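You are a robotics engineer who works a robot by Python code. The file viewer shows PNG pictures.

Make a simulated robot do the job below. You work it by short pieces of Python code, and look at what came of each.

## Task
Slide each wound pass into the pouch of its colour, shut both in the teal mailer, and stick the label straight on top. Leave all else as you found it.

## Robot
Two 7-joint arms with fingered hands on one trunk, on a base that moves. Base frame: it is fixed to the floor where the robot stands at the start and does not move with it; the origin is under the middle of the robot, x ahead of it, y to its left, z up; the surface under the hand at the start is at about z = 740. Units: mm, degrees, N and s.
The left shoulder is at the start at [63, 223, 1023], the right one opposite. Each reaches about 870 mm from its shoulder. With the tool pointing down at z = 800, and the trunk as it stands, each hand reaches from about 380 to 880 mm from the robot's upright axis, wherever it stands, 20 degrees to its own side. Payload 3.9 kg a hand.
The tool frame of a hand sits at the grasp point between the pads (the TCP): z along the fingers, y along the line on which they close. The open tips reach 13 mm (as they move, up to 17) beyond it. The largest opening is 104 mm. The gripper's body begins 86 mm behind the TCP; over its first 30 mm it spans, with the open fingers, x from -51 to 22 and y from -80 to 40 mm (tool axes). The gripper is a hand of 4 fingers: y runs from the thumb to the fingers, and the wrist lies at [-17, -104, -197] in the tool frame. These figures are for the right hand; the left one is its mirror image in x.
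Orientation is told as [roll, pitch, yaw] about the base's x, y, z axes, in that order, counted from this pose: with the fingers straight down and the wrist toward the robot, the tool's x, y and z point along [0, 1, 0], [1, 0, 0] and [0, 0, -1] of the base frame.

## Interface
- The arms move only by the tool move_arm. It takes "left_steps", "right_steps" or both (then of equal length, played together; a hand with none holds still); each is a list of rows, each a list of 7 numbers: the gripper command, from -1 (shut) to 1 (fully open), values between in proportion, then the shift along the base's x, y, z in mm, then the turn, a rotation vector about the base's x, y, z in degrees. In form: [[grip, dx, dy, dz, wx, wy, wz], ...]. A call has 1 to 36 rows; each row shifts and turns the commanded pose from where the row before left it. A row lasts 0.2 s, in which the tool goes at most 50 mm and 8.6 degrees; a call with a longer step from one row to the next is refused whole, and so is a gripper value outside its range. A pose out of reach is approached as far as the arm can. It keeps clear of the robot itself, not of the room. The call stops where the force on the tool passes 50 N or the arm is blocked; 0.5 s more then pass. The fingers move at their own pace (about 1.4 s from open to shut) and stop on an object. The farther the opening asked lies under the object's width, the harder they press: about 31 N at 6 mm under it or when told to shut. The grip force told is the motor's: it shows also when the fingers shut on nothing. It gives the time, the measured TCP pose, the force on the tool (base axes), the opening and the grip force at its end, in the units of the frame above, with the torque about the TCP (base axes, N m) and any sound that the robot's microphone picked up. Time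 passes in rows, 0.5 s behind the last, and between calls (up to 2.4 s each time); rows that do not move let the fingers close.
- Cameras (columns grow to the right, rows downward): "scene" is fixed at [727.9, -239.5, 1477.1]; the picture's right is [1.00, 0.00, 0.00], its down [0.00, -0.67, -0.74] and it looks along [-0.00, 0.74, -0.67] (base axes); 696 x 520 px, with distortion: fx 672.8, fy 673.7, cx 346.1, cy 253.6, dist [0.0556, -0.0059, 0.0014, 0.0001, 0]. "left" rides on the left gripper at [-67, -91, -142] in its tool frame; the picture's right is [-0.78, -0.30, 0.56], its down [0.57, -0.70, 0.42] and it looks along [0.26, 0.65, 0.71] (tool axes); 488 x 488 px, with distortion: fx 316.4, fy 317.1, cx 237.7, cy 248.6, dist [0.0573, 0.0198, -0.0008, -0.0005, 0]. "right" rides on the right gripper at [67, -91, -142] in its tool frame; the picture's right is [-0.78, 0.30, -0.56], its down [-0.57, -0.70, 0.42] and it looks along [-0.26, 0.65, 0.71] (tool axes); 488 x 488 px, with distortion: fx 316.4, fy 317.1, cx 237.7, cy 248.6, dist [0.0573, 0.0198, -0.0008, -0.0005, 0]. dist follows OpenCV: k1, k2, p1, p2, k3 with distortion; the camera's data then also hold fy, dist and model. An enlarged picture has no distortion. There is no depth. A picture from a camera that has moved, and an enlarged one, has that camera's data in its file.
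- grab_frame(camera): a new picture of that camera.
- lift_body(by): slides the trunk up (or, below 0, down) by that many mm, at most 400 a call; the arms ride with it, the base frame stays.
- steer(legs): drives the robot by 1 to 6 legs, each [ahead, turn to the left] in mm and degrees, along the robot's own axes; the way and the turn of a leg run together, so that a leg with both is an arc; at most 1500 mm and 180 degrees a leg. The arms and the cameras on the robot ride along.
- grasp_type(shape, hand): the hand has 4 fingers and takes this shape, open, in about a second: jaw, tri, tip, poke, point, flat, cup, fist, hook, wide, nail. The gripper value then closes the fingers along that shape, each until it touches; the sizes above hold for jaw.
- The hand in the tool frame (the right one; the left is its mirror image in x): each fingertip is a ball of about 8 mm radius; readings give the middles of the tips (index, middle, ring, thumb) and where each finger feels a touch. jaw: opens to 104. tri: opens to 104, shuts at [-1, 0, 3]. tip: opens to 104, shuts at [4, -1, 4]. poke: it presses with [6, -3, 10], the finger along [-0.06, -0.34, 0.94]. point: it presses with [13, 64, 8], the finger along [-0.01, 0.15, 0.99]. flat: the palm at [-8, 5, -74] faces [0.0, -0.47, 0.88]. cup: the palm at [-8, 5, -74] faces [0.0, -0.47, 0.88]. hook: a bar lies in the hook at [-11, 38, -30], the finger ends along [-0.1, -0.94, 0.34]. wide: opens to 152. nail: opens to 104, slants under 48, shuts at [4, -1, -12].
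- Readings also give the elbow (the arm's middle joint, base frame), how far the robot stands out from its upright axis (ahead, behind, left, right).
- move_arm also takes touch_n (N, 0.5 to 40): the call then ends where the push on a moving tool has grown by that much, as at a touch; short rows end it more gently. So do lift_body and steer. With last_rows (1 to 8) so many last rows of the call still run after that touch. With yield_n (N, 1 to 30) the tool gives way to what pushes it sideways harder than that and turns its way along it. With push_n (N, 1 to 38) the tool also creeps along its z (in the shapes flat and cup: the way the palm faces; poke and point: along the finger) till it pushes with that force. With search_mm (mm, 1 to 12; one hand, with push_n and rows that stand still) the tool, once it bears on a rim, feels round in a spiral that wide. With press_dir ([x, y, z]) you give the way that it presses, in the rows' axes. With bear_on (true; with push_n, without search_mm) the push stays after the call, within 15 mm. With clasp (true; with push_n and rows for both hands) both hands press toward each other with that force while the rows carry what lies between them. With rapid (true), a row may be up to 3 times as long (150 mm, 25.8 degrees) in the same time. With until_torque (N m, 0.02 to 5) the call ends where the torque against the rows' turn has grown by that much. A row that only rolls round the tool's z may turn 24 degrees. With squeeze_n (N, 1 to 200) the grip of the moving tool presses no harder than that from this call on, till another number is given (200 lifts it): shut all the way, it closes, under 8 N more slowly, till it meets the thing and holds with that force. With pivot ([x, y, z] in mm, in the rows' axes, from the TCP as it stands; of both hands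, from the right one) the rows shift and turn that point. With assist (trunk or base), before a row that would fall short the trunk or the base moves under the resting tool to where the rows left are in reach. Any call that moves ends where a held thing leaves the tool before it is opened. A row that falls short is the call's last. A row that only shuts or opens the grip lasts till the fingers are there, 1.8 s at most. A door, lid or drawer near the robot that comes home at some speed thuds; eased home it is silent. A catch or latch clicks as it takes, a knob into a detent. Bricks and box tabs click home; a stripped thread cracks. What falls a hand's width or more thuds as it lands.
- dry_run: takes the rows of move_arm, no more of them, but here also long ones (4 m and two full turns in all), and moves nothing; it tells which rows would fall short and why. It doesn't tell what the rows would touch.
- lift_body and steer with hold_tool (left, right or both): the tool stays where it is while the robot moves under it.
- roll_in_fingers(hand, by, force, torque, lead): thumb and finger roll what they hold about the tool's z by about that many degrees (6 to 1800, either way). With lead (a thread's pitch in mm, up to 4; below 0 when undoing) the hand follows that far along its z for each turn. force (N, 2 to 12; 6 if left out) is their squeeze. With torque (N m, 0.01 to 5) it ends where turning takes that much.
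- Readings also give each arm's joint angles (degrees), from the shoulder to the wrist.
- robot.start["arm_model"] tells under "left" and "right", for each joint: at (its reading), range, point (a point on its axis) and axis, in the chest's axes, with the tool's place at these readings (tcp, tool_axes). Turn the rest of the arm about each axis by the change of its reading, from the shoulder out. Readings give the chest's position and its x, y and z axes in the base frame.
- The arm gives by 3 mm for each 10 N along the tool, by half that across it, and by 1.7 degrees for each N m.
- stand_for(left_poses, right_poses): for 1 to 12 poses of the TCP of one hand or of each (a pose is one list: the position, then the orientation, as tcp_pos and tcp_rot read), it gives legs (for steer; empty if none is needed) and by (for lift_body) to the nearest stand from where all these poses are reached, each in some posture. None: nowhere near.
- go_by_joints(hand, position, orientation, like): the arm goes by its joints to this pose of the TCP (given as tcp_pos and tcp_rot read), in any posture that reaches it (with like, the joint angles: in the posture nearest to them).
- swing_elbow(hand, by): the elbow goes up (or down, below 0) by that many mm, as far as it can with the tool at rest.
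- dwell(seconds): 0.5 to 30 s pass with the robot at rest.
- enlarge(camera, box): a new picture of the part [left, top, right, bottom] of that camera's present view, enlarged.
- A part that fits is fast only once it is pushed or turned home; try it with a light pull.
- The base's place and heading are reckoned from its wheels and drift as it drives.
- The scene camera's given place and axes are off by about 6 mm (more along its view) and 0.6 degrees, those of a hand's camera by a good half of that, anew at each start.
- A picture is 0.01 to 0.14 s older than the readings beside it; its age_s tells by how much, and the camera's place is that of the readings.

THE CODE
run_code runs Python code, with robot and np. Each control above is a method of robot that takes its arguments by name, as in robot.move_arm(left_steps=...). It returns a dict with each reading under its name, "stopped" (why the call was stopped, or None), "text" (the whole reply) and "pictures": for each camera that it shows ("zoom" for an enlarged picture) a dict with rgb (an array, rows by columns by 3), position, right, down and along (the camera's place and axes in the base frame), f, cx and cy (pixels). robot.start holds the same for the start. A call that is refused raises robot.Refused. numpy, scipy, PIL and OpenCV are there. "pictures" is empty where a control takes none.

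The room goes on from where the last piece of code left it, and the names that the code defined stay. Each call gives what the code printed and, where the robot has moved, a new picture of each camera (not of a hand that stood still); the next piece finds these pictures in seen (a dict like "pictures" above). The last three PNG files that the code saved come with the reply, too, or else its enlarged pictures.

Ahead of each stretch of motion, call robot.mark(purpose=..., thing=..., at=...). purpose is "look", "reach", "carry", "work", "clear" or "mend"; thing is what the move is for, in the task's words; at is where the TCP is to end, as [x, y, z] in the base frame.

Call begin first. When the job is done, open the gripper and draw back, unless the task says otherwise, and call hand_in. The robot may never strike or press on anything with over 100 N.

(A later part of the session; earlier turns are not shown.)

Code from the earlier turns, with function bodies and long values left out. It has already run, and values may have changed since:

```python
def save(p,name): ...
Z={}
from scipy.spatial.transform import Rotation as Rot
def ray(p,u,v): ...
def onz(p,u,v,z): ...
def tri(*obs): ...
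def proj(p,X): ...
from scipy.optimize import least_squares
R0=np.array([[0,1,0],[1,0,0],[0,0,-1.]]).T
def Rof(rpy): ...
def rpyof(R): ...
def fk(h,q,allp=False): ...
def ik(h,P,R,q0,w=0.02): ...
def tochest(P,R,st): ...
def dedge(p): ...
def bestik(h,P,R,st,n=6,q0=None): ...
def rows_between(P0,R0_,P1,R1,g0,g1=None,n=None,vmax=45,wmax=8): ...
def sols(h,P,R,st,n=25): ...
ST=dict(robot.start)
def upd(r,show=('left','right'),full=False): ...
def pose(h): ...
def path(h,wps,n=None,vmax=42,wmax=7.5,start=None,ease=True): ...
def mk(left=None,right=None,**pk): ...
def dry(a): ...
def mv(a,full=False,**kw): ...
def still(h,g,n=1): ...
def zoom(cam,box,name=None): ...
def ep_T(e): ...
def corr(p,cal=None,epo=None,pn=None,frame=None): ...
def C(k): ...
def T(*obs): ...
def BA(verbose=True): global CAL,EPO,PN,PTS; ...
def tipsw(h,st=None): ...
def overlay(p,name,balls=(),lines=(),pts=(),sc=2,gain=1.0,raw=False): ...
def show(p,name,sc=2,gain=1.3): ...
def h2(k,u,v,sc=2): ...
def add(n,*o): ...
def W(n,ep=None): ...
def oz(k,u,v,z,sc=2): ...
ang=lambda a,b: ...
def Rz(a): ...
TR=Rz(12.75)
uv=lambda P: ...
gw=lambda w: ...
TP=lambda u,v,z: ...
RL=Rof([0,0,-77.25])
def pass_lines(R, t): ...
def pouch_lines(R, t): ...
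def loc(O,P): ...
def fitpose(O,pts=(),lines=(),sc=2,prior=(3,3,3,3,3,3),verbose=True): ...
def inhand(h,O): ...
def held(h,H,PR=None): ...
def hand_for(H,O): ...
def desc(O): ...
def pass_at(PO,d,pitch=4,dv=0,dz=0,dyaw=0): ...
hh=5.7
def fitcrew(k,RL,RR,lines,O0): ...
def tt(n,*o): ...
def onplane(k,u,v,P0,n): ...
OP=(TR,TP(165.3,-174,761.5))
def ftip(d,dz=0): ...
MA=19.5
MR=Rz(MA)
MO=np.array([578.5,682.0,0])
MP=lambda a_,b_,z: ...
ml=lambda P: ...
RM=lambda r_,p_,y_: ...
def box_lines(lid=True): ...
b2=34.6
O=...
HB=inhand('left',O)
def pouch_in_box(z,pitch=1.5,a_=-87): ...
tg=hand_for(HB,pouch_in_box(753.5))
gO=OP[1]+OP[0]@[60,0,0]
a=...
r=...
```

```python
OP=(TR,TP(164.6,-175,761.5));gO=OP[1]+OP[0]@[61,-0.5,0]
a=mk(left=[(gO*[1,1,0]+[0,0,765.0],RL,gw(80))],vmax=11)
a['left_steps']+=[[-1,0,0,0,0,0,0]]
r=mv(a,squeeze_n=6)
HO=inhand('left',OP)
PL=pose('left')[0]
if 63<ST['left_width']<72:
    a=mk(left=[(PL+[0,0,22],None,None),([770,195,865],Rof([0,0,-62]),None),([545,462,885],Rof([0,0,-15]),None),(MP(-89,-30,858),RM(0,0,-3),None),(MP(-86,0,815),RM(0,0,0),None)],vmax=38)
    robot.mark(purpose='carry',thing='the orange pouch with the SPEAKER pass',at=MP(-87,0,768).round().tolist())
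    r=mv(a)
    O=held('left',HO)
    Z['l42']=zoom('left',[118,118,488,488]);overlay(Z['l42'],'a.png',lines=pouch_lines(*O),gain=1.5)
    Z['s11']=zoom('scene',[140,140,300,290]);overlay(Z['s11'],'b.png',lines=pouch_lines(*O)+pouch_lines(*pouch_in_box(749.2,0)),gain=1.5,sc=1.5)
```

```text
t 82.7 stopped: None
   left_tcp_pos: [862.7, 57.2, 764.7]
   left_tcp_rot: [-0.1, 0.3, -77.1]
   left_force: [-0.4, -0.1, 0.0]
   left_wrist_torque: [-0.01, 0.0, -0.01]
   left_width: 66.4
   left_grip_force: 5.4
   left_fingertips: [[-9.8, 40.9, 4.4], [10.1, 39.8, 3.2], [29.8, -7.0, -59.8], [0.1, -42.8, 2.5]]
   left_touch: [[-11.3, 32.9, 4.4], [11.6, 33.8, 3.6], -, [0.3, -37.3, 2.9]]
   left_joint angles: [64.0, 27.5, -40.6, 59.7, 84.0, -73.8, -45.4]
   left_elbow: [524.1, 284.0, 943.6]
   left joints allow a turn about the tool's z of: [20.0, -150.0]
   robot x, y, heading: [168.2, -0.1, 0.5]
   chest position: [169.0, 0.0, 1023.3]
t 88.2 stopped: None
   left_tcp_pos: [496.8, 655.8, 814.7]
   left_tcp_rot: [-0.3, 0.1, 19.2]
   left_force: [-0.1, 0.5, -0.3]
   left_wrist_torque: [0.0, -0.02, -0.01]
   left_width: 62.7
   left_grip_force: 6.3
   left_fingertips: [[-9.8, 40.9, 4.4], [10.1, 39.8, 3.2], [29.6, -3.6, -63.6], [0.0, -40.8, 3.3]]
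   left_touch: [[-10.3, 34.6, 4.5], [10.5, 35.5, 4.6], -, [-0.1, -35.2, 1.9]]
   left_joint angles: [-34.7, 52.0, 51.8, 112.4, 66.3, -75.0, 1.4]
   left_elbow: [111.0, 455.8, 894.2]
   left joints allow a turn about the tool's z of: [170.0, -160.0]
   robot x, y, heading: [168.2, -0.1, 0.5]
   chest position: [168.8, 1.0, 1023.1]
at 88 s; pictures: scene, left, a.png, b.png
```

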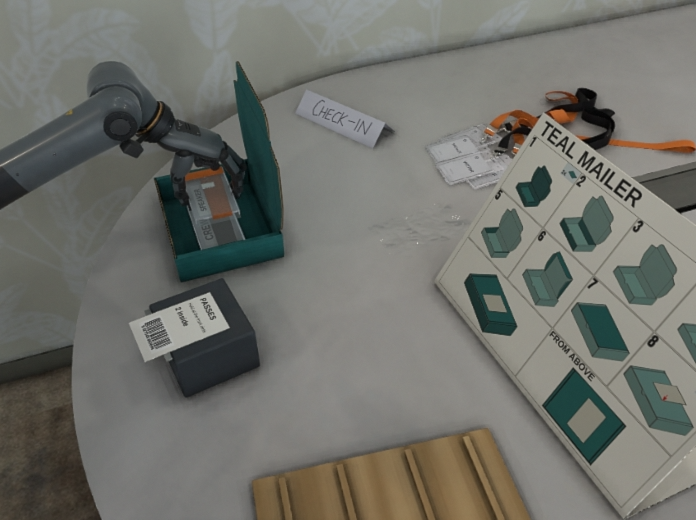

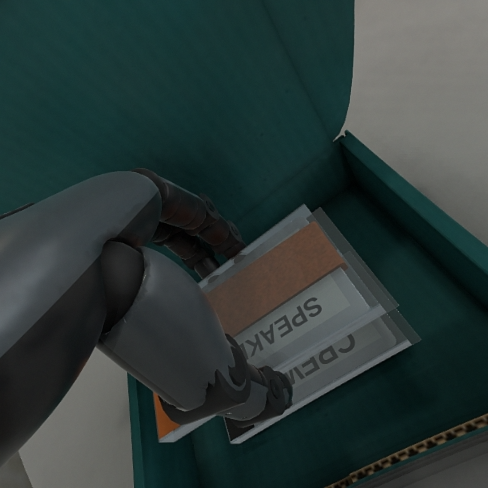

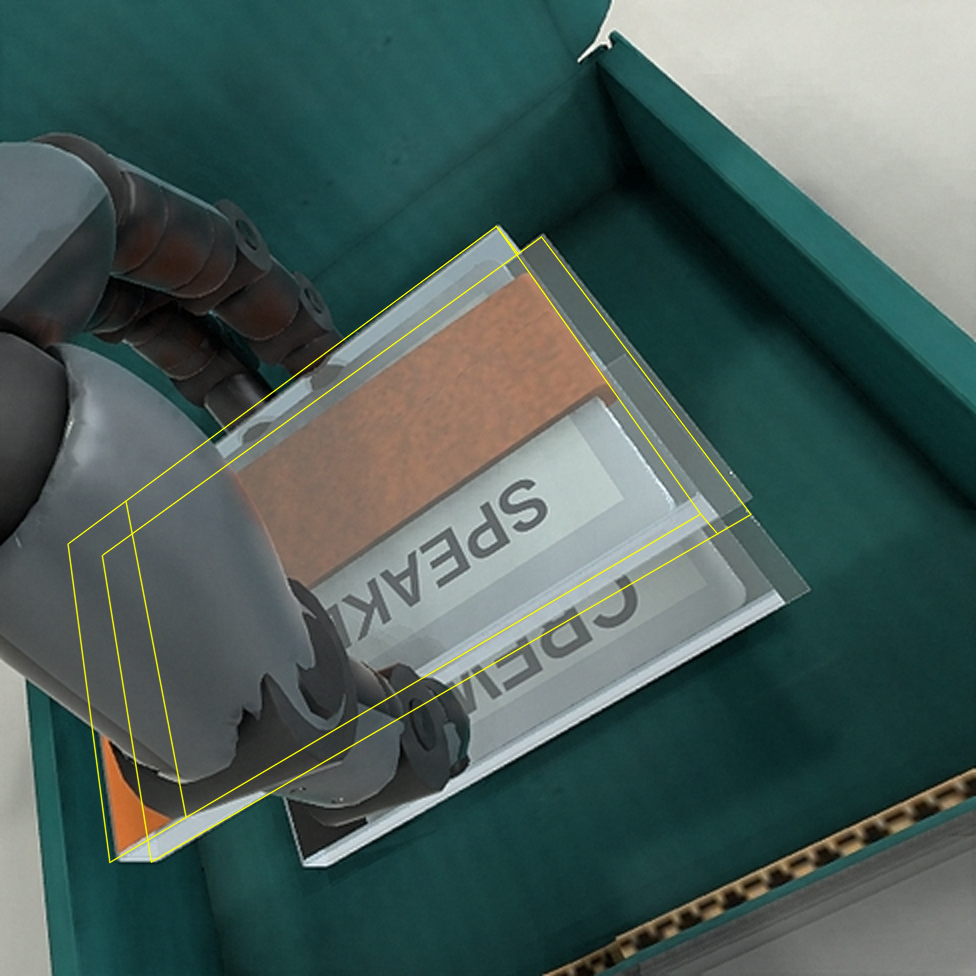

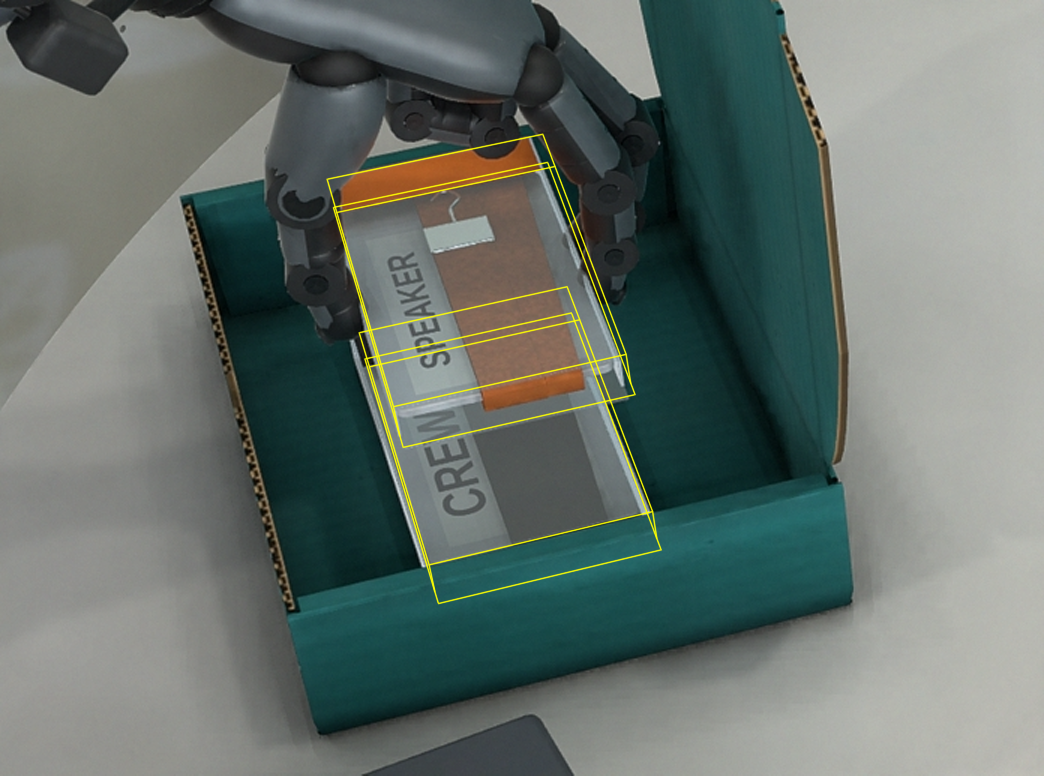

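```python
tg=hand_for(HO,pouch_in_box(763.3,0,-87.5));print(ml(tg[0]),rpyof(tg[1]))
a=mk(left=[(tg[0],tg[1],None)],vmax=14)
r=mv(a)
robot.mark(purpose='clear',thing='the orange pouch',at=(tg[0]+[0,0,80]).round().tolist())
r=mv(still('left',gw(84),1))
Z['s12']=zoom('scene',[140,140,300,290]);show(Z['s12'],'a.png',sc=1.5,gain=1.5)
Z['l43']=zoom('left',[118,118,488,488]);show(Z['l43'],'b.png',gain=1.5)
```

```text
[-86.4   0.3 766.5] [-0.1  0.3 19.6]
t 89.7 stopped: None
   left_tcp_pos: [495.9, 652.5, 766.2]
   left_tcp_rot: [0.2, 0.0, 19.7]
   left_force: [-0.8, 0.1, -0.4]
   left_wrist_torque: [-0.03, 0.02, 0.01]
   left_width: 62.5
   left_grip_force: 5.8
   left_fingertips: [[-10.2, 38.6, 3.8], [10.9, 38.9, 3.5], [29.6, -3.6, -63.6], [0.0, -40.8, 3.3]]
   left_touch: [[-10.0, 35.2, 4.7], [10.8, 34.9, 3.3], -, [-0.4, -36.2, 2.1]]
   left_joint angles: [-35.6, 48.7, 46.1, 112.5, 61.9, -68.9, 1.4]
   left_elbow: [103.9, 443.4, 882.1]
   left joints allow a turn about the tool's z of: [180.0, -150.0]
   robot x, y, heading: [168.2, -0.1, 0.5]
   chest position: [169.5, 1.6, 1022.4]
t 91.3 stopped: None
   left_tcp_pos: [496.9, 651.5, 768.0]
   left_tcp_rot: [0.2, -0.1, 19.7]
   left_force: [-0.3, -0.2, -0.6]
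   left_mean force: [-0.08, 0.03, 0.19]
   left_wrist_torque: [0.0, 0.01, 0.0]
   left_width: 81.7
   left_grip_force: 0.0
   left_fingertips: [[-11.0, 49.5, 4.1], [10.9, 49.9, 4.4], [30.9, -7.2, -54.3], [1.3, -50.3, 2.7]]
   left_joint angles: [-35.6, 48.7, 46.1, 112.5, 61.9, -69.0, 1.4]
   left_elbow: [103.9, 443.4, 882.1]
   left joints allow a turn about the tool's z of: [180.0, -150.0]
   robot x, y, heading: [168.2, -0.1, 0.5]
   chest position: [169.4, 1.6, 1022.4]
at 91 s; pictures: scene, left, a.png, b.png
```

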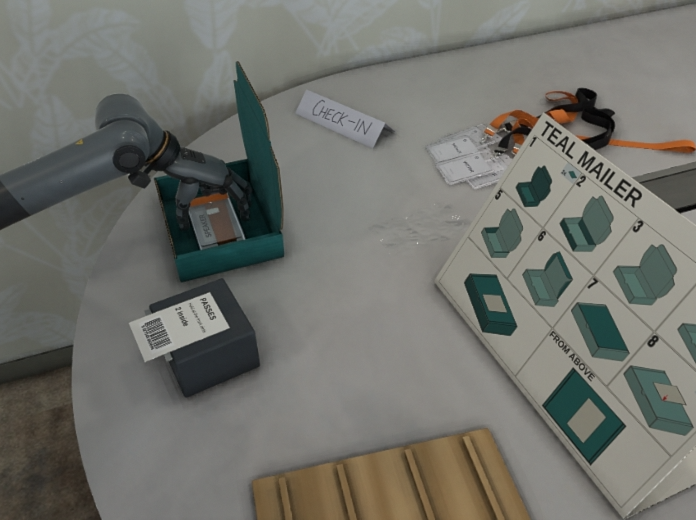

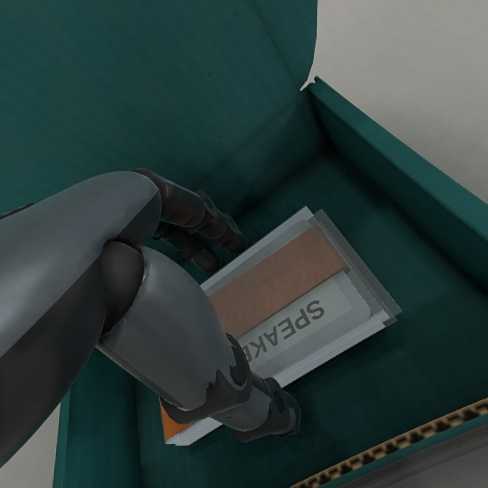

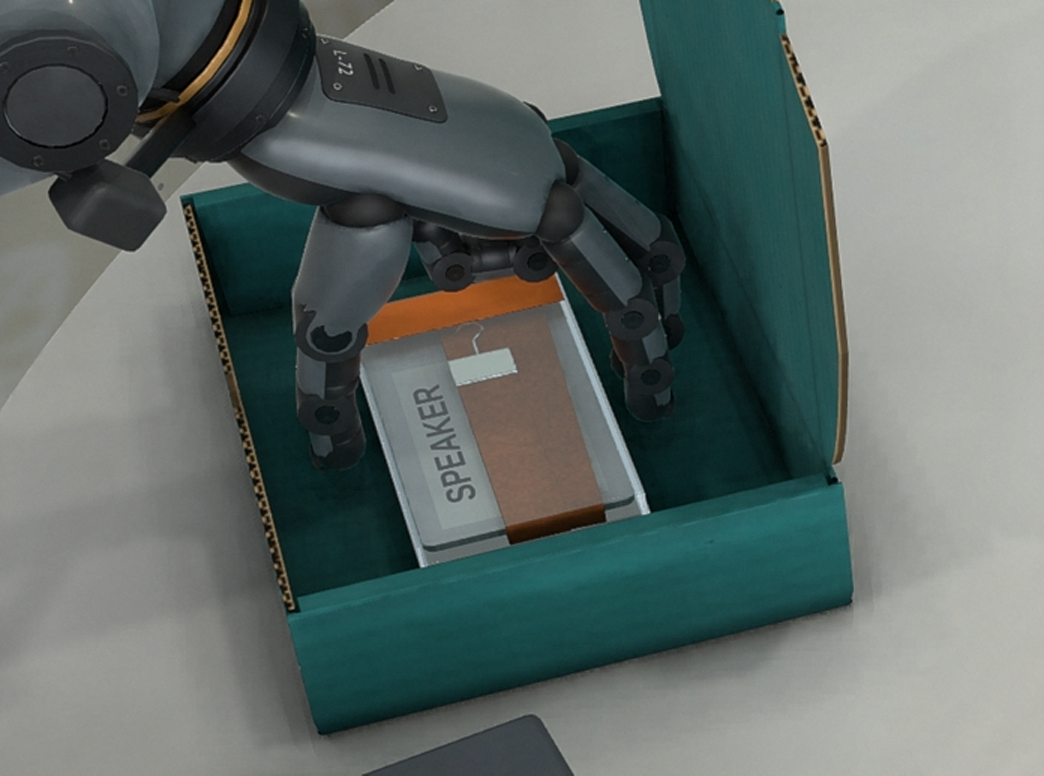

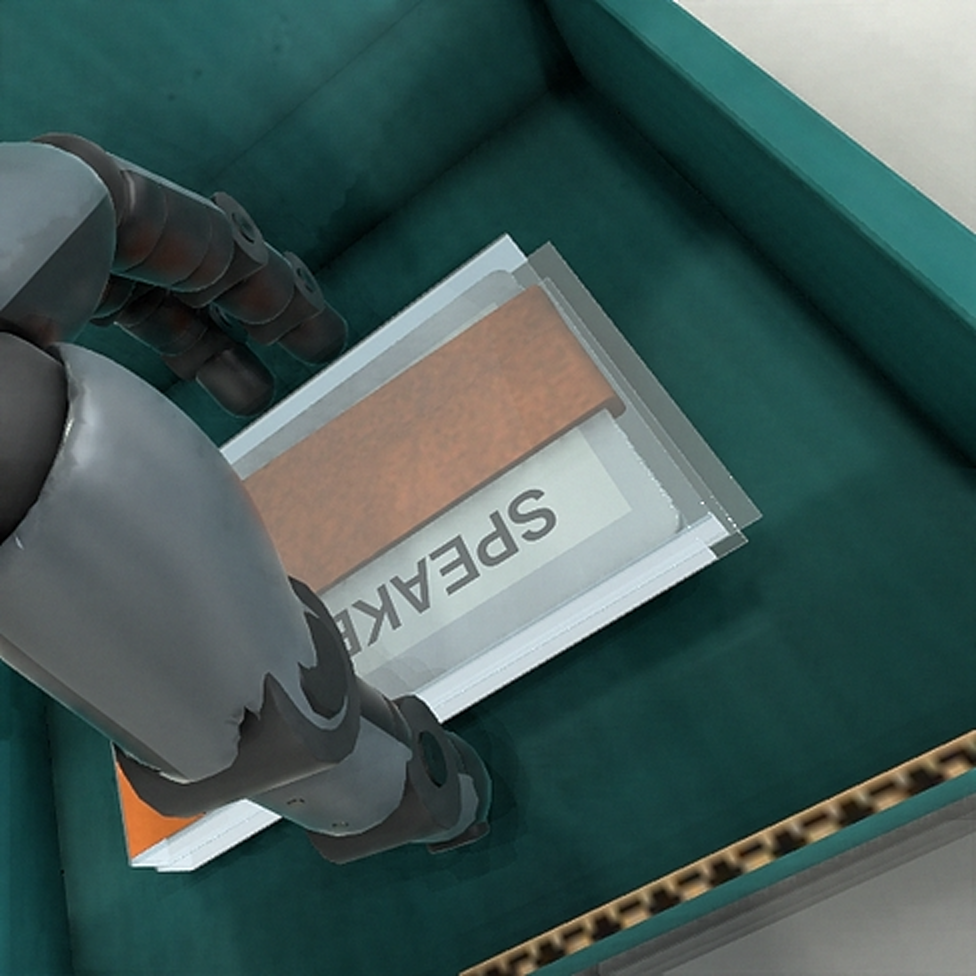

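```python
def Rb(a): return Rot.from_euler('y',a,degrees=True).as_matrix()
HZ=790.0;SL=164.2
def lidpt(phi,s,b_,w):
    """s along the lid from its hinge, w toward the inner side; phi = lid angle from upright toward shut"""
    p=np.radians(phi);return MP(-0.3-s*np.sin(p)-w*np.cos(p),b_,HZ+s*np.cos(p)-w*np.sin(p))
def lid_lines(phi,fl=0,wr=0,wl=0):
    L=[[lidpt(phi,s,y,0) for s,y in[(0,-101),(SL,-101),(SL,101),(0,101),(0,-101)]]]
    f=np.radians(fl);L.append([lidpt(phi,SL+r_*np.cos(f),y,r_*np.sin(f)) for r_,y in[(0,-97),(19,-97),(33,-92),(40,-80),(40,80),(33,92),(19,97),(0,97)]])
    for sg,t_ in((-1,wr),(1,wl)):
        t_=np.radians(t_);L.append([lidpt(phi,s,sg*(101+w*np.cos(t_)),w*np.sin(t_)) for s,w in[(5,0),(8,9.5),(71,37.5),(143.5,37.5),(156,0)]])
    return L
def flap_pose(th,psi,w,phi=0,r0=29):
    r_=r0-9.5*np.radians(th-psi);t_=np.radians(th)
    F=lidpt(phi,SL+r_*np.cos(t_)+9.5*np.sin(t_),0,r_*np.sin(t_)-9.5*np.cos(t_))
    R=MR@Rb(-(psi+phi))@R0
    return F-R@[0,w/2+8,3.6],R
pre=flap_pose(0,0,3);print(ml(pre[0]),ml(flap_pose(60,60,3)[0]),ml(flap_pose(135,68,14)[0]))
wps=[(MP(-87,0,800),None,gw(84)),(MP(-78,0,930),None,gw(50)),(MP(-42,0,1016),None,gw(36)),(pre[0]+[0,0,30],pre[1],gw(36)),(pre[0],pre[1],gw(30))]
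a=mk(left=wps,vmax=34);dry(a)
rows=[];c=pose('left')
for t_ in [(MP(-78,0,930),c[1]),(pre[0]+[0,0,30],pre[1]),pre,flap_pose(30,30,3),flap_pose(60,60,3),flap_pose(100,66,14),flap_pose(135,68,14)]:
    rows+=rows_between(*c,*t_,0,n=3);c=t_
dry({'left_steps':rows})
Z['s13']=zoom('scene',[130,40,390,290]);overlay(Z['s13'],'a.png',lines=lid_lines(0),sc=1.5,gain=1.4)
```

```text
[ -0.3  -0.  986.8] [-28.5  -0.  970.5] [-28.6  -0.  935.7]
DRY [13] every row is in reach
left fingertips at the last pose, as now bent (base frame): [[628.0, 689.0, 982.0], [621.0, 710.0, 982.0], [561.0, 708.0, 1040.0], [530.0, 666.0, 984.0]]
DRY [21] every row is in reach
left fingertips at the last pose, as now bent (base frame): [[576.0, 670.0, 978.0], [569.0, 691.0, 979.0], [492.0, 684.0, 948.0], [535.0, 668.0, 886.0]]
at 91 s; pictures: scene, a.png
```

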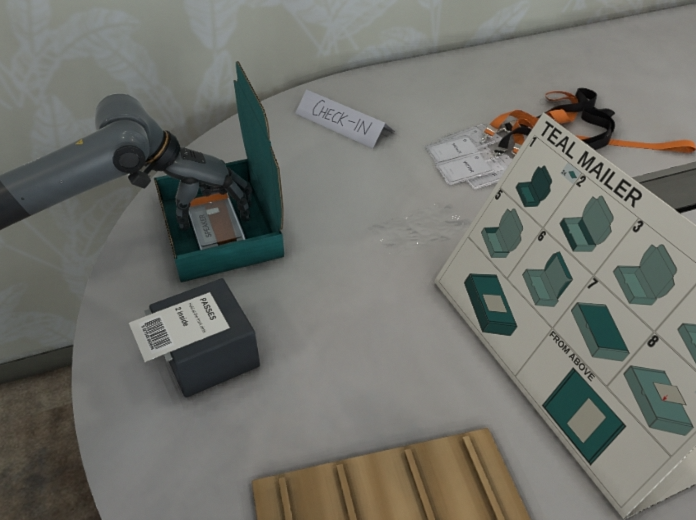

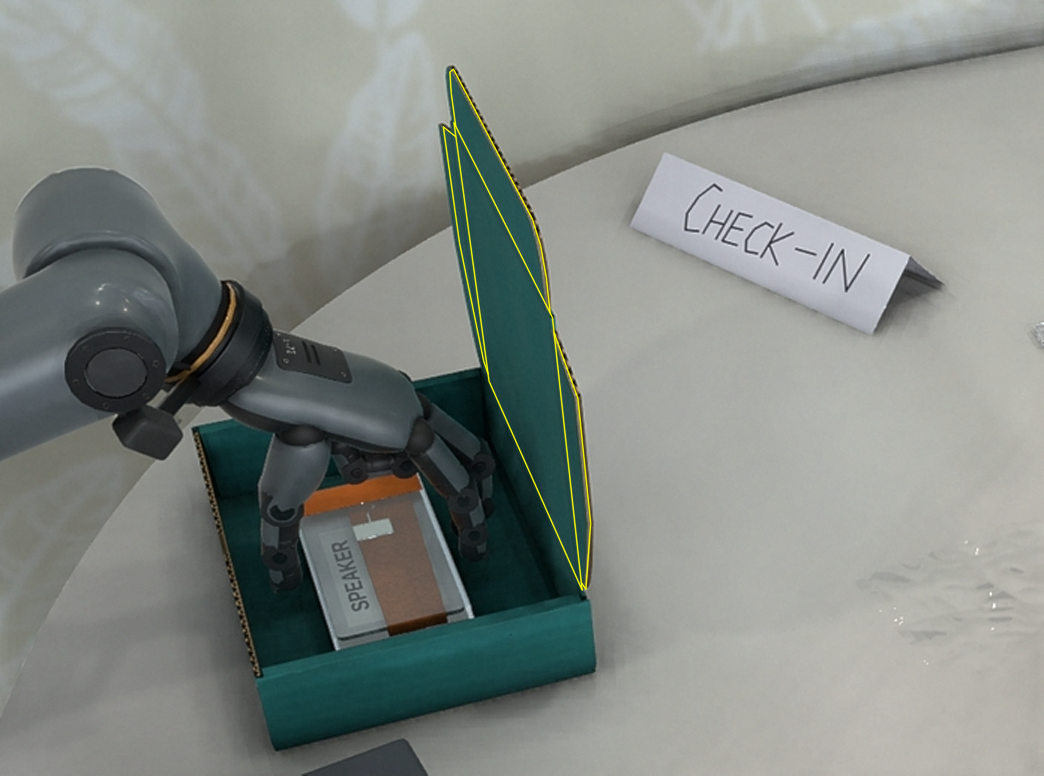

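```python
robot.mark(purpose='reach',thing="the mailer's front flap",at=pre[0].round().tolist())
a['left_steps']+=[[-1,0,0,0,0,0,0]]
r=mv(a,squeeze_n=6)
print([ml(x) for x in tipsw('left')])
Z['s14']=zoom('scene',[130,0,390,290]);overlay(Z['s14'],'a.png',lines=lid_lines(0),balls=tipsw('left'),sc=1.5,gain=1.4)
```

```text
t 96.2 stopped: None
   left_tcp_pos: [579.2, 683.7, 984.8]
   left_tcp_rot: [0.1, 0.2, 19.6]
   left_force: [-0.4, -0.6, -0.6]
   left_wrist_torque: [-0.03, -0.02, 0.01]
   left_width: 0.0
   left_grip_force: 6.2
   left_fingertips: [[-7.0, 6.6, 3.7], [10.6, 5.9, 4.1], [29.5, -6.9, -57.4], [0.8, -9.7, 2.3]]
   left_touch: [[-7.2, 0.6, 6.1], [10.8, 0.2, 4.7], -, [0.5, -3.1, 3.1]]
   left_joint angles: [-25.8, 83.2, 53.3, 90.6, 80.6, -82.1, 6.5]
   left_elbow: [203.5, 511.2, 1013.0]
   left joints allow a turn about the tool's z of: [50.0, -140.0]
   robot x, y, heading: [168.2, -0.1, 0.5]
   chest position: [168.4, 0.5, 1023.1]
[array([  7.8,  -5.6, 981.1]), array([  7.1,  12. , 980.7]), array([  -5.5,   30.8, 1042.3]), array([ -8.5,   2.2, 982.5])]
at 96 s; pictures: scene, left, a.png
```

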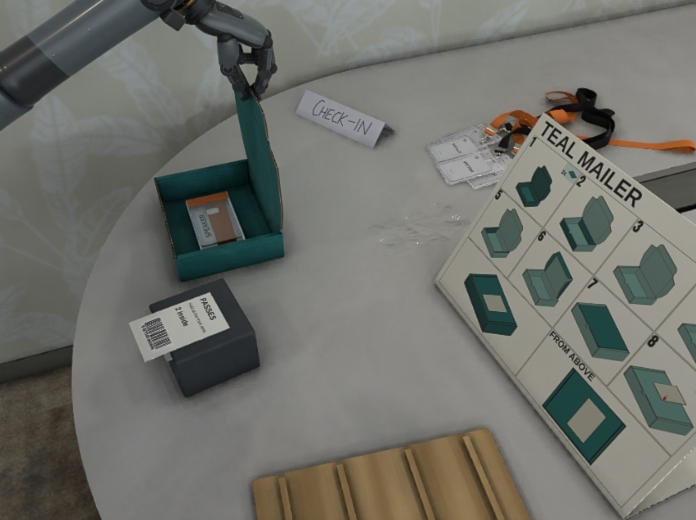

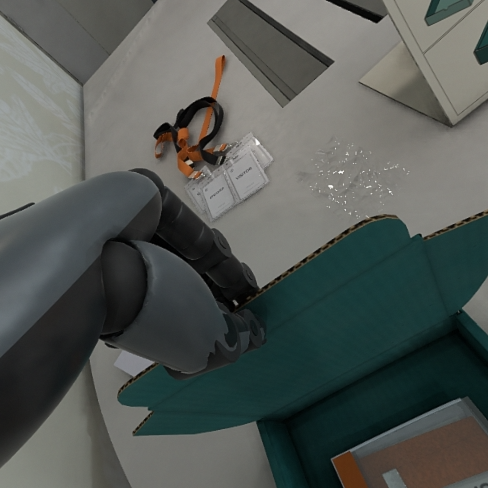

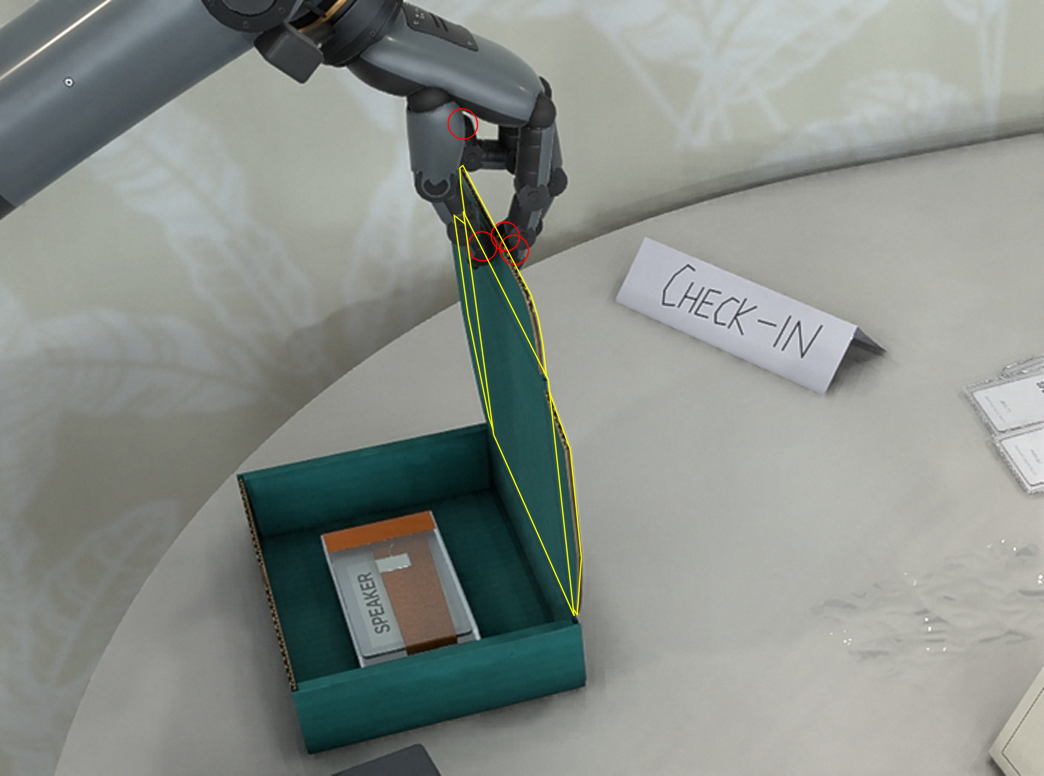

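```python
def arc_rows(h,cen,axis,deg,n,g,start=None):
    P,R=pose(h) if start is None else start;rows=[];axis=np.array(axis,float)
    for i in range(n):
        dR=Rot.from_rotvec(axis*deg/n,degrees=True);P2=cen+dR.apply(P-cen);rows.append([g,*(P2-P).tolist(),*(axis*deg/n).tolist()]);P=P2
    return rows
robot.mark(purpose='work',thing="fold the mailer's front flap",at=flap_pose(60,60,3)[0].round().tolist())
r=mv({'left_steps':arc_rows('left',lidpt(0,SL,0,0),MR[:,1],-60,9,-1)},touch_n=12)
print([ml(x) for x in tipsw('left')])
Z['s15']=zoom('scene',[130,20,390,290]);overlay(Z['s15'],'a.png',lines=lid_lines(0,60),balls=tipsw('left'),sc=1.5,gain=1.4)
Z['r29']=zoom('right',[270,0,488,150]);overlay(Z['r29'],'b.png',lines=lid_lines(0,60),gain=1.4)
```

```text
t 98.8 stopped: stopped in row 9 (left hand): the force on the tool changed by as much as was asked; the commanded pose now lies on the row's line, as far along as the tool got
   left_tcp_pos: [548.4, 672.7, 980.6]
   left_tcp_rot: [0.4, -59.3, 19.6]
   left_force: [-0.4, -0.2, 2.9]
   left_wrist_torque: [-0.08, 0.2, 0.0]
   left_width: 0.4
   left_grip_force: 6.1
   left_fingertips: [[-7.3, 10.4, 5.2], [11.2, 8.0, 5.0], [30.5, -4.7, -64.9], [0.6, -9.4, 1.8]]
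   left_touch: [[-8.2, 10.3, -7.2], [10.7, 4.2, 0.7], -, [-0.4, -4.2, 6.6]]
   left_joint angles: [-24.8, 31.7, 61.4, 122.8, 71.1, -34.3, -17.0]
   left_elbow: [128.5, 392.7, 810.3]
   left joints allow a turn about the tool's z of: [190.0, -270.0]
   robot x, y, heading: [168.3, -0.1, 0.4]
   chest position: [168.0, -1.2, 1021.6]
   stopped in row 9 (left hand): the force on the tool changed by as much as was asked; the commanded pose now lies on the row's line, as far along as the tool got
[array([-21.6,  -6. , 986.9]), array([-23.2,  12.5, 985. ]), array([ -89.9,   31.2, 1009.8]), array([-34.7,   1.9, 971.6])]
at 99 s; pictures: scene, left, a.png, b.png
```

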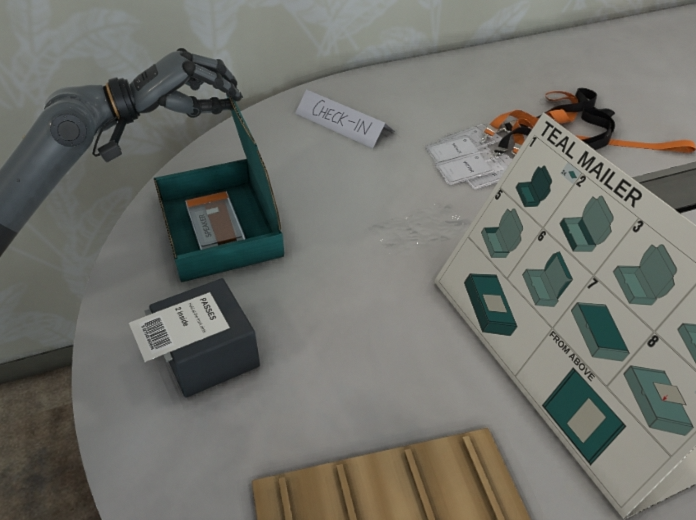

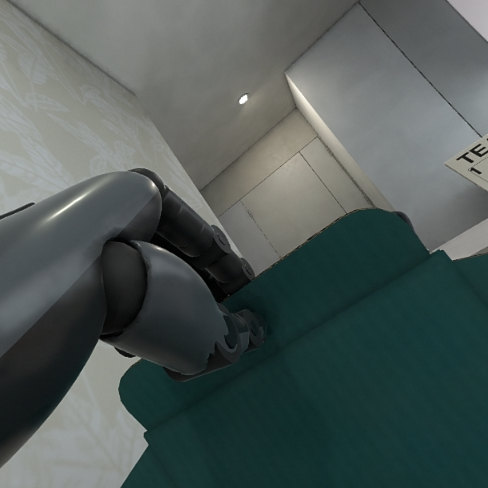

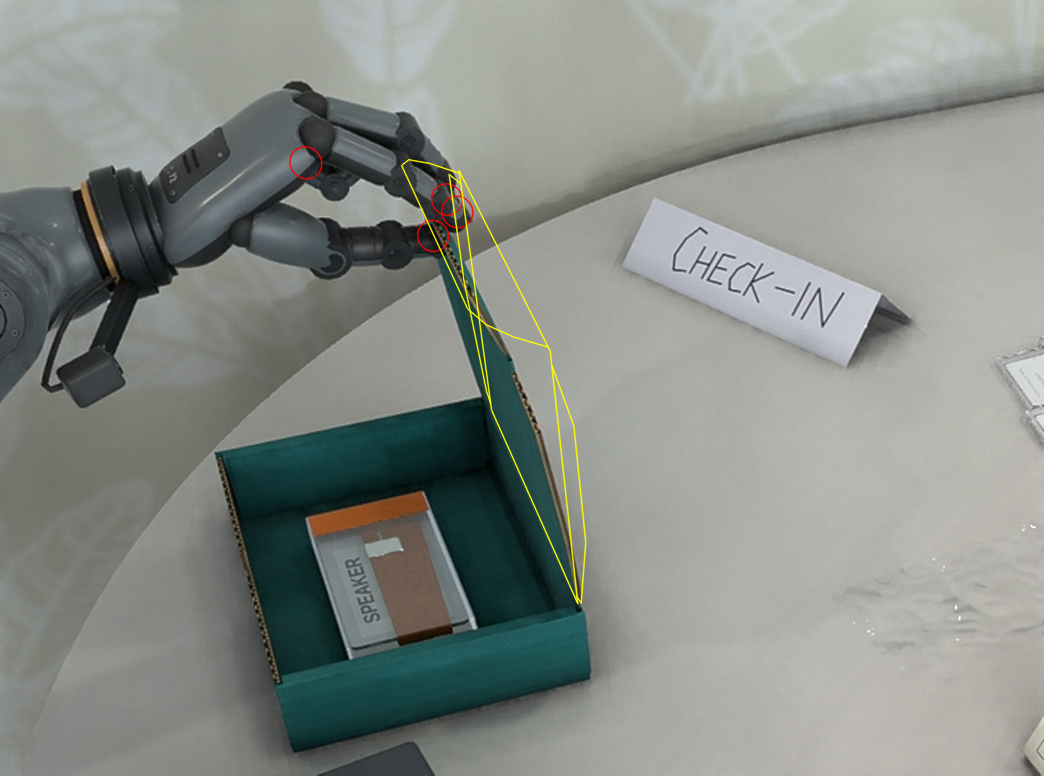

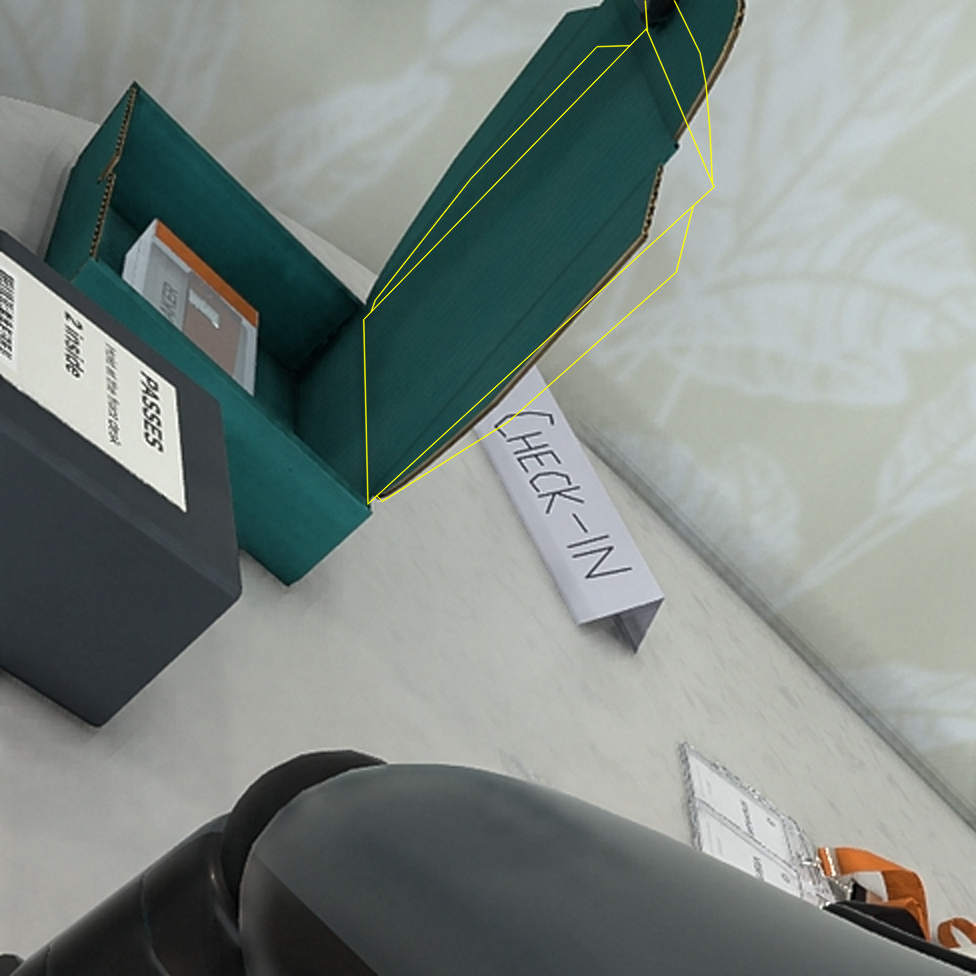

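```python
Z['s16']=zoom('scene',[205,70,305,240]);show(Z['s16'],'a.png',sc=1.5,gain=1.6)
Z['l44']=zoom('left',[100,100,488,488]);show(Z['l44'],'b.png',gain=1.6)
print(ST['left_force'],ST['left_wrist_torque'])
```

```text
[-0.4, -0.2, 2.9] [-0.08, 0.2, 0.0]
at 99 s; pictures: a.png, b.png
```

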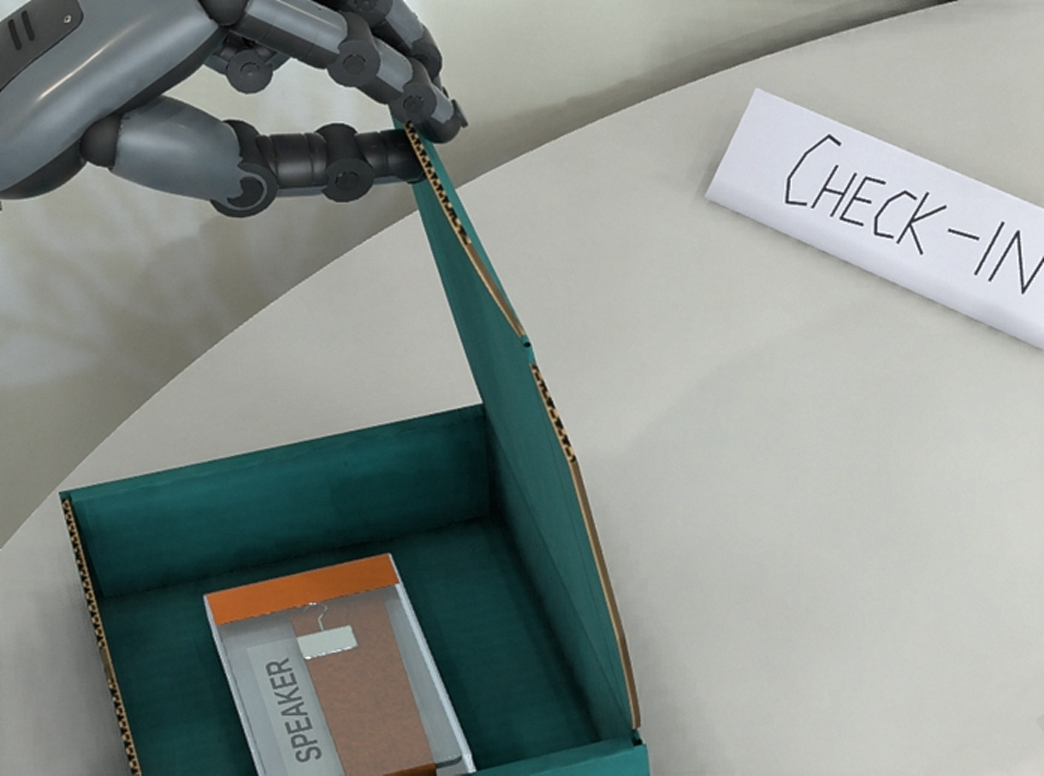

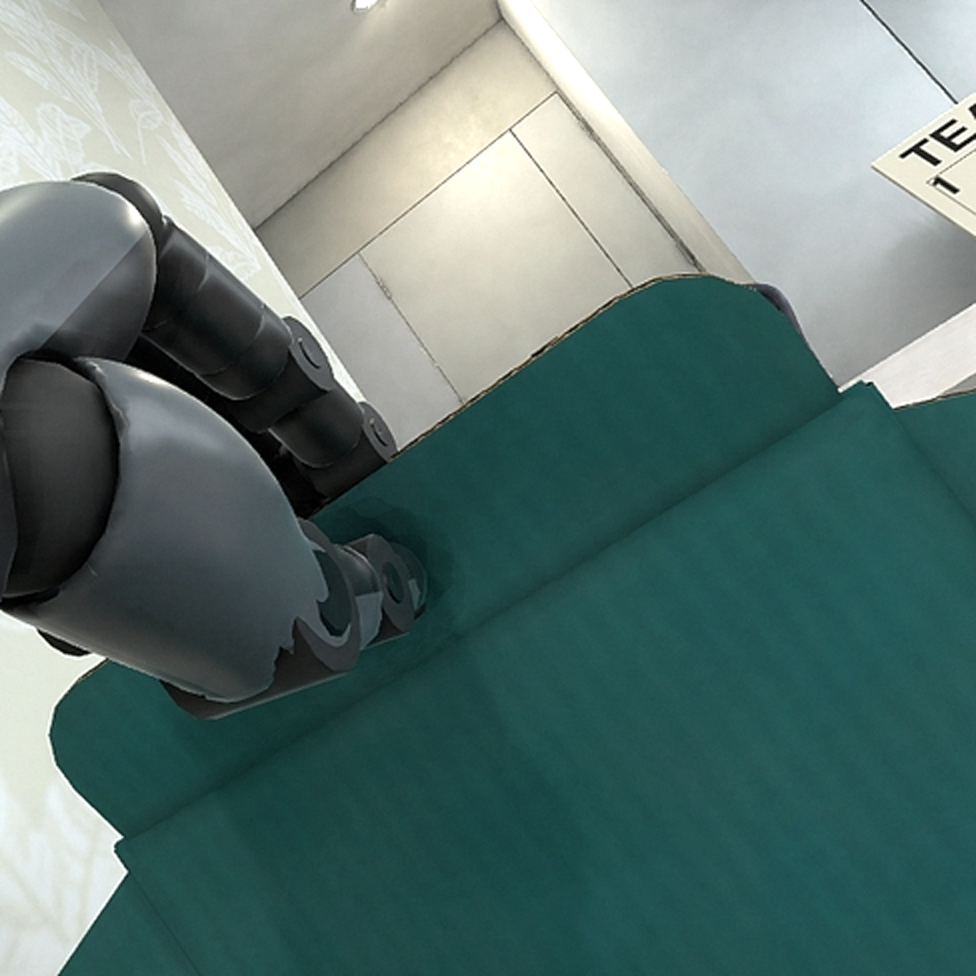

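```python
def feat(n,x):
    phi,fl,wr,wl=x[:4];f=np.radians(fl)
    if n[0]=='w':
        sg,t_=(-1,wr) if n[-1]=='R' else (1,wl);t_=np.radians(t_);s,w={'tip':(143.5,37.5),'bend':(71,37.5),'root':(156,0),'base':(8,9.5)}[n[1:-1]]
        return lidpt(phi,s,sg*(101+w*np.cos(t_)),w*np.sin(t_))
    sg=-1 if n[-1]=='R' else 1
    if n[:4]=='corn': return lidpt(phi,SL,sg*101,0)
    if n[:4]=='ftop': return lidpt(phi,SL+40*np.cos(f),sg*80,40*np.sin(f))
    if n[:5]=='fside': return lidpt(phi,SL+19*np.cos(f),sg*97,19*np.sin(f))
    if n[:2]=='Ft': return MP(-168.5,sg*113.3,790.3)
    if n[:2]=='Bt': return MP(1.5,sg*112.5,790.8)
    if n[:2]=='Fb': return MP(-168,sg*113.3,741.5)
    if n[:2]=='Bb': return MP(1.5,sg*113.3,741.5)
LID=np.zeros(4)
def fitlid(pts,lines=(),x0=None,move=False,pri=(60,60,60,60)):
    global MO,MR,MA,LID
    x0=LID.copy() if x0 is None else np.array(x0,float);MO0,MA0=MO.copy(),MA
    cams={p[0]:C(p[0]) for p in list(pts)+list(lines)}
    def f(x):
        global MO,MR,MA
        MO=MO0+[x[4],x[5],0];MA=MA0+x[6];MR=Rz(MA);r=[]
        for k,u,v,n in pts: r+=list(proj(cams[k],feat(n,x))[0]-[u,v])
        for k,u,v,n1,n2 in lines:
            a_,b_=proj(cams[k],[feat(n1,x),feat(n2,x)]);d=(b_-a_)/np.linalg.norm(b_-a_);e=np.array([u,v])-a_;r.append(d[0]*e[1]-d[1]*e[0])
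        return np.r_[r,(x[:4]-x0)/np.array(pri),x[4:]/(np.array([20,20,10]) if move else 1e-3)]
    s=least_squares(f,np.r_[x0,0,0,0],loss='soft_l1',f_scale=2);f(s.x);LID=s.x[:4]
    print('lid,flap,wingR,wingL',LID,'box moved',s.x[4:],'res',s.fun[:-7]);return LID
def s15(k,u,v,*n): return (*h2(k,u,v,1.5),*n)
def s2(k,u,v,*n): return (*h2(k,u,v,2),*n)
fitlid([s15('s16',528,345,'cornR'),s15('s16',572,460,'wtipR'),s15('s16',620,637,'wbendR'),s2('l44',866,384,'cornR'),s2('l44',116,846,'cornL'),s2('r29',678,147,'cornR'),s2('r29',644,236,'wtipR'),s2('r29',567,12,'wtipL')],
  [s15('s16',412,130,'ftopR','ftopL'),s15('s16',462,235,'ftopR','ftopL'),s2('l44',400,455,'ftopR','ftopL'),s2('l44',600,312,'ftopR','ftopL')])
```

```text
lid,flap,wingR,wingL [ 7.3 12.3 -0.5  6. ] box moved [-0.  0.  0.] res [-1.3  1.5  0.1  2.7  0.7  2.2 13.4 -5.5  4.4 -0.9 -1.   1.7 -0.6  2.7 -1.3  2.1 -0.7 -0.2  1.7  2.6]
at 99 s; pictures: none, as the robot has not moved
```

```python
def pinch_pose(th,psi,r_=27,phi=0):
    t_=np.radians(th);R=MR@Rb(-psi)@R0
    return lidpt(phi,SL+r_*np.cos(t_),0,r_*np.sin(t_))-R@[0,-1,3.6],R
ts=[pinch_pose(38,62),pinch_pose(58,76)];print([ml(t_[0]) for t_ in ts])
rows=[];c=pose('left')
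for t_,n in zip(ts,(4,4)): rows+=rows_between(*c,*t_,-1,n=n);c=t_
if dry({'left_steps':rows}):
    r=mv({'left_steps':rows},squeeze_n=25,touch_n=18)
    print([ml(x) for x in tipsw('left')])
    Z['s17']=zoom('scene',[190,60,310,240]);overlay(Z['s17'],'a.png',lines=lid_lines(0,58),balls=tipsw('left'),sc=1.5,gain=1.6)
```

```text
[array([-19.6,  -0. , 978. ]), array([-26.4,  -0. , 970.3])]
DRY [8] every row is in reach
left fingertips at the last pose, as now bent (base frame): [[564.0, 669.0, 976.0], [557.0, 687.0, 974.0], [484.0, 681.0, 980.0], [554.0, 674.0, 959.0]]
t 100.9 stopped: None
   left_tcp_pos: [552.5, 674.3, 969.9]
   left_tcp_rot: [-0.5, -76.1, 20.0]
   left_force: [-0.9, -0.3, 5.1]
   left_wrist_torque: [-0.06, 0.15, -0.01]
   left_width: 0.0
   left_grip_force: 25.2
   left_fingertips: [[-6.6, 3.6, 4.2], [11.4, 6.3, 3.4], [30.1, -4.2, -64.4], [0.2, -7.9, 1.9]]
   left_touch: [[-7.6, 4.1, -3.5], [11.7, 1.8, 2.0], -, [-0.7, -2.3, 4.7]]
   left_joint angles: [-18.2, 22.4, 63.4, 118.9, 100.1, -27.4, -52.9]
   left_elbow: [155.9, 354.9, 778.0]
   left joints allow a turn about the tool's z of: [220.0, -10.0]
   robot x, y, heading: [168.2, -0.1, 0.5]
   chest position: [167.1, -0.0, 1021.4]
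[array([-22.1,  -5.2, 972.4]), array([-22.3,  12.8, 975.2]), array([-90.6,  31.5, 981.2]), array([-27.1,   1.6, 961.8])]
at 101 s; pictures: scene, left, a.png
```

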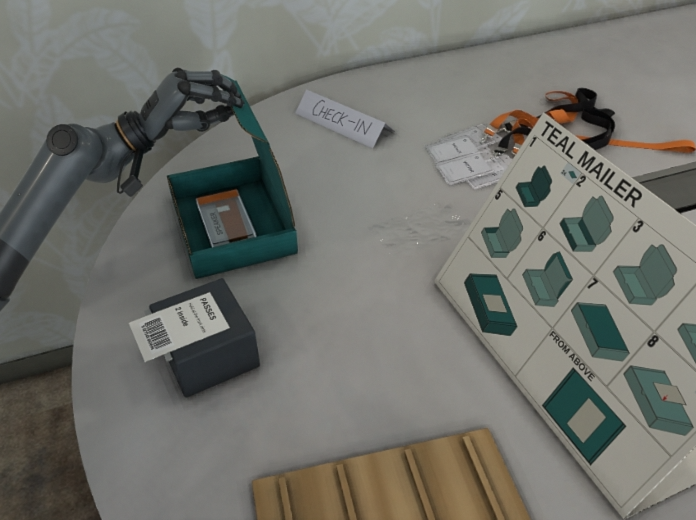

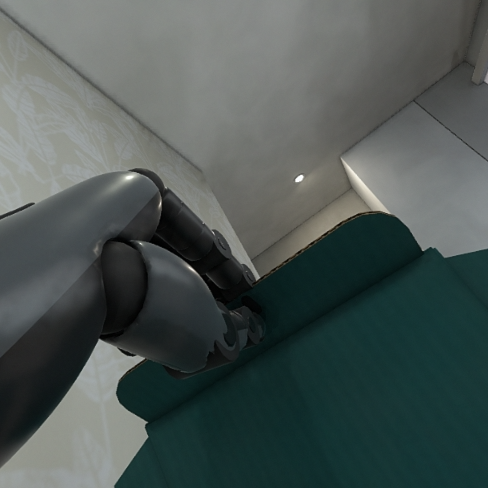

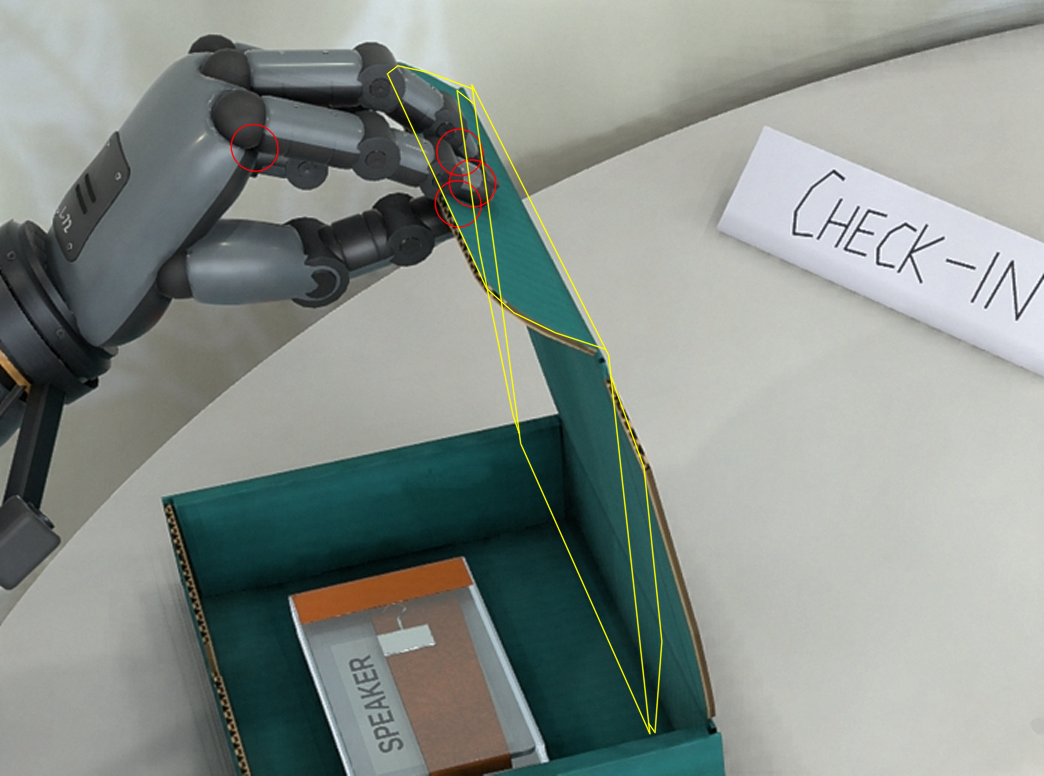

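```python
Z['s18']=zoom('scene',[155,60,315,290]);show(Z['s18'],'a.png',sc=1.5,gain=1.6)
Z['r30']=zoom('right',[270,0,488,150]);show(Z['r30'],'b.png',gain=1.6)
```

```text
at 101 s; pictures: a.png, b.png
```

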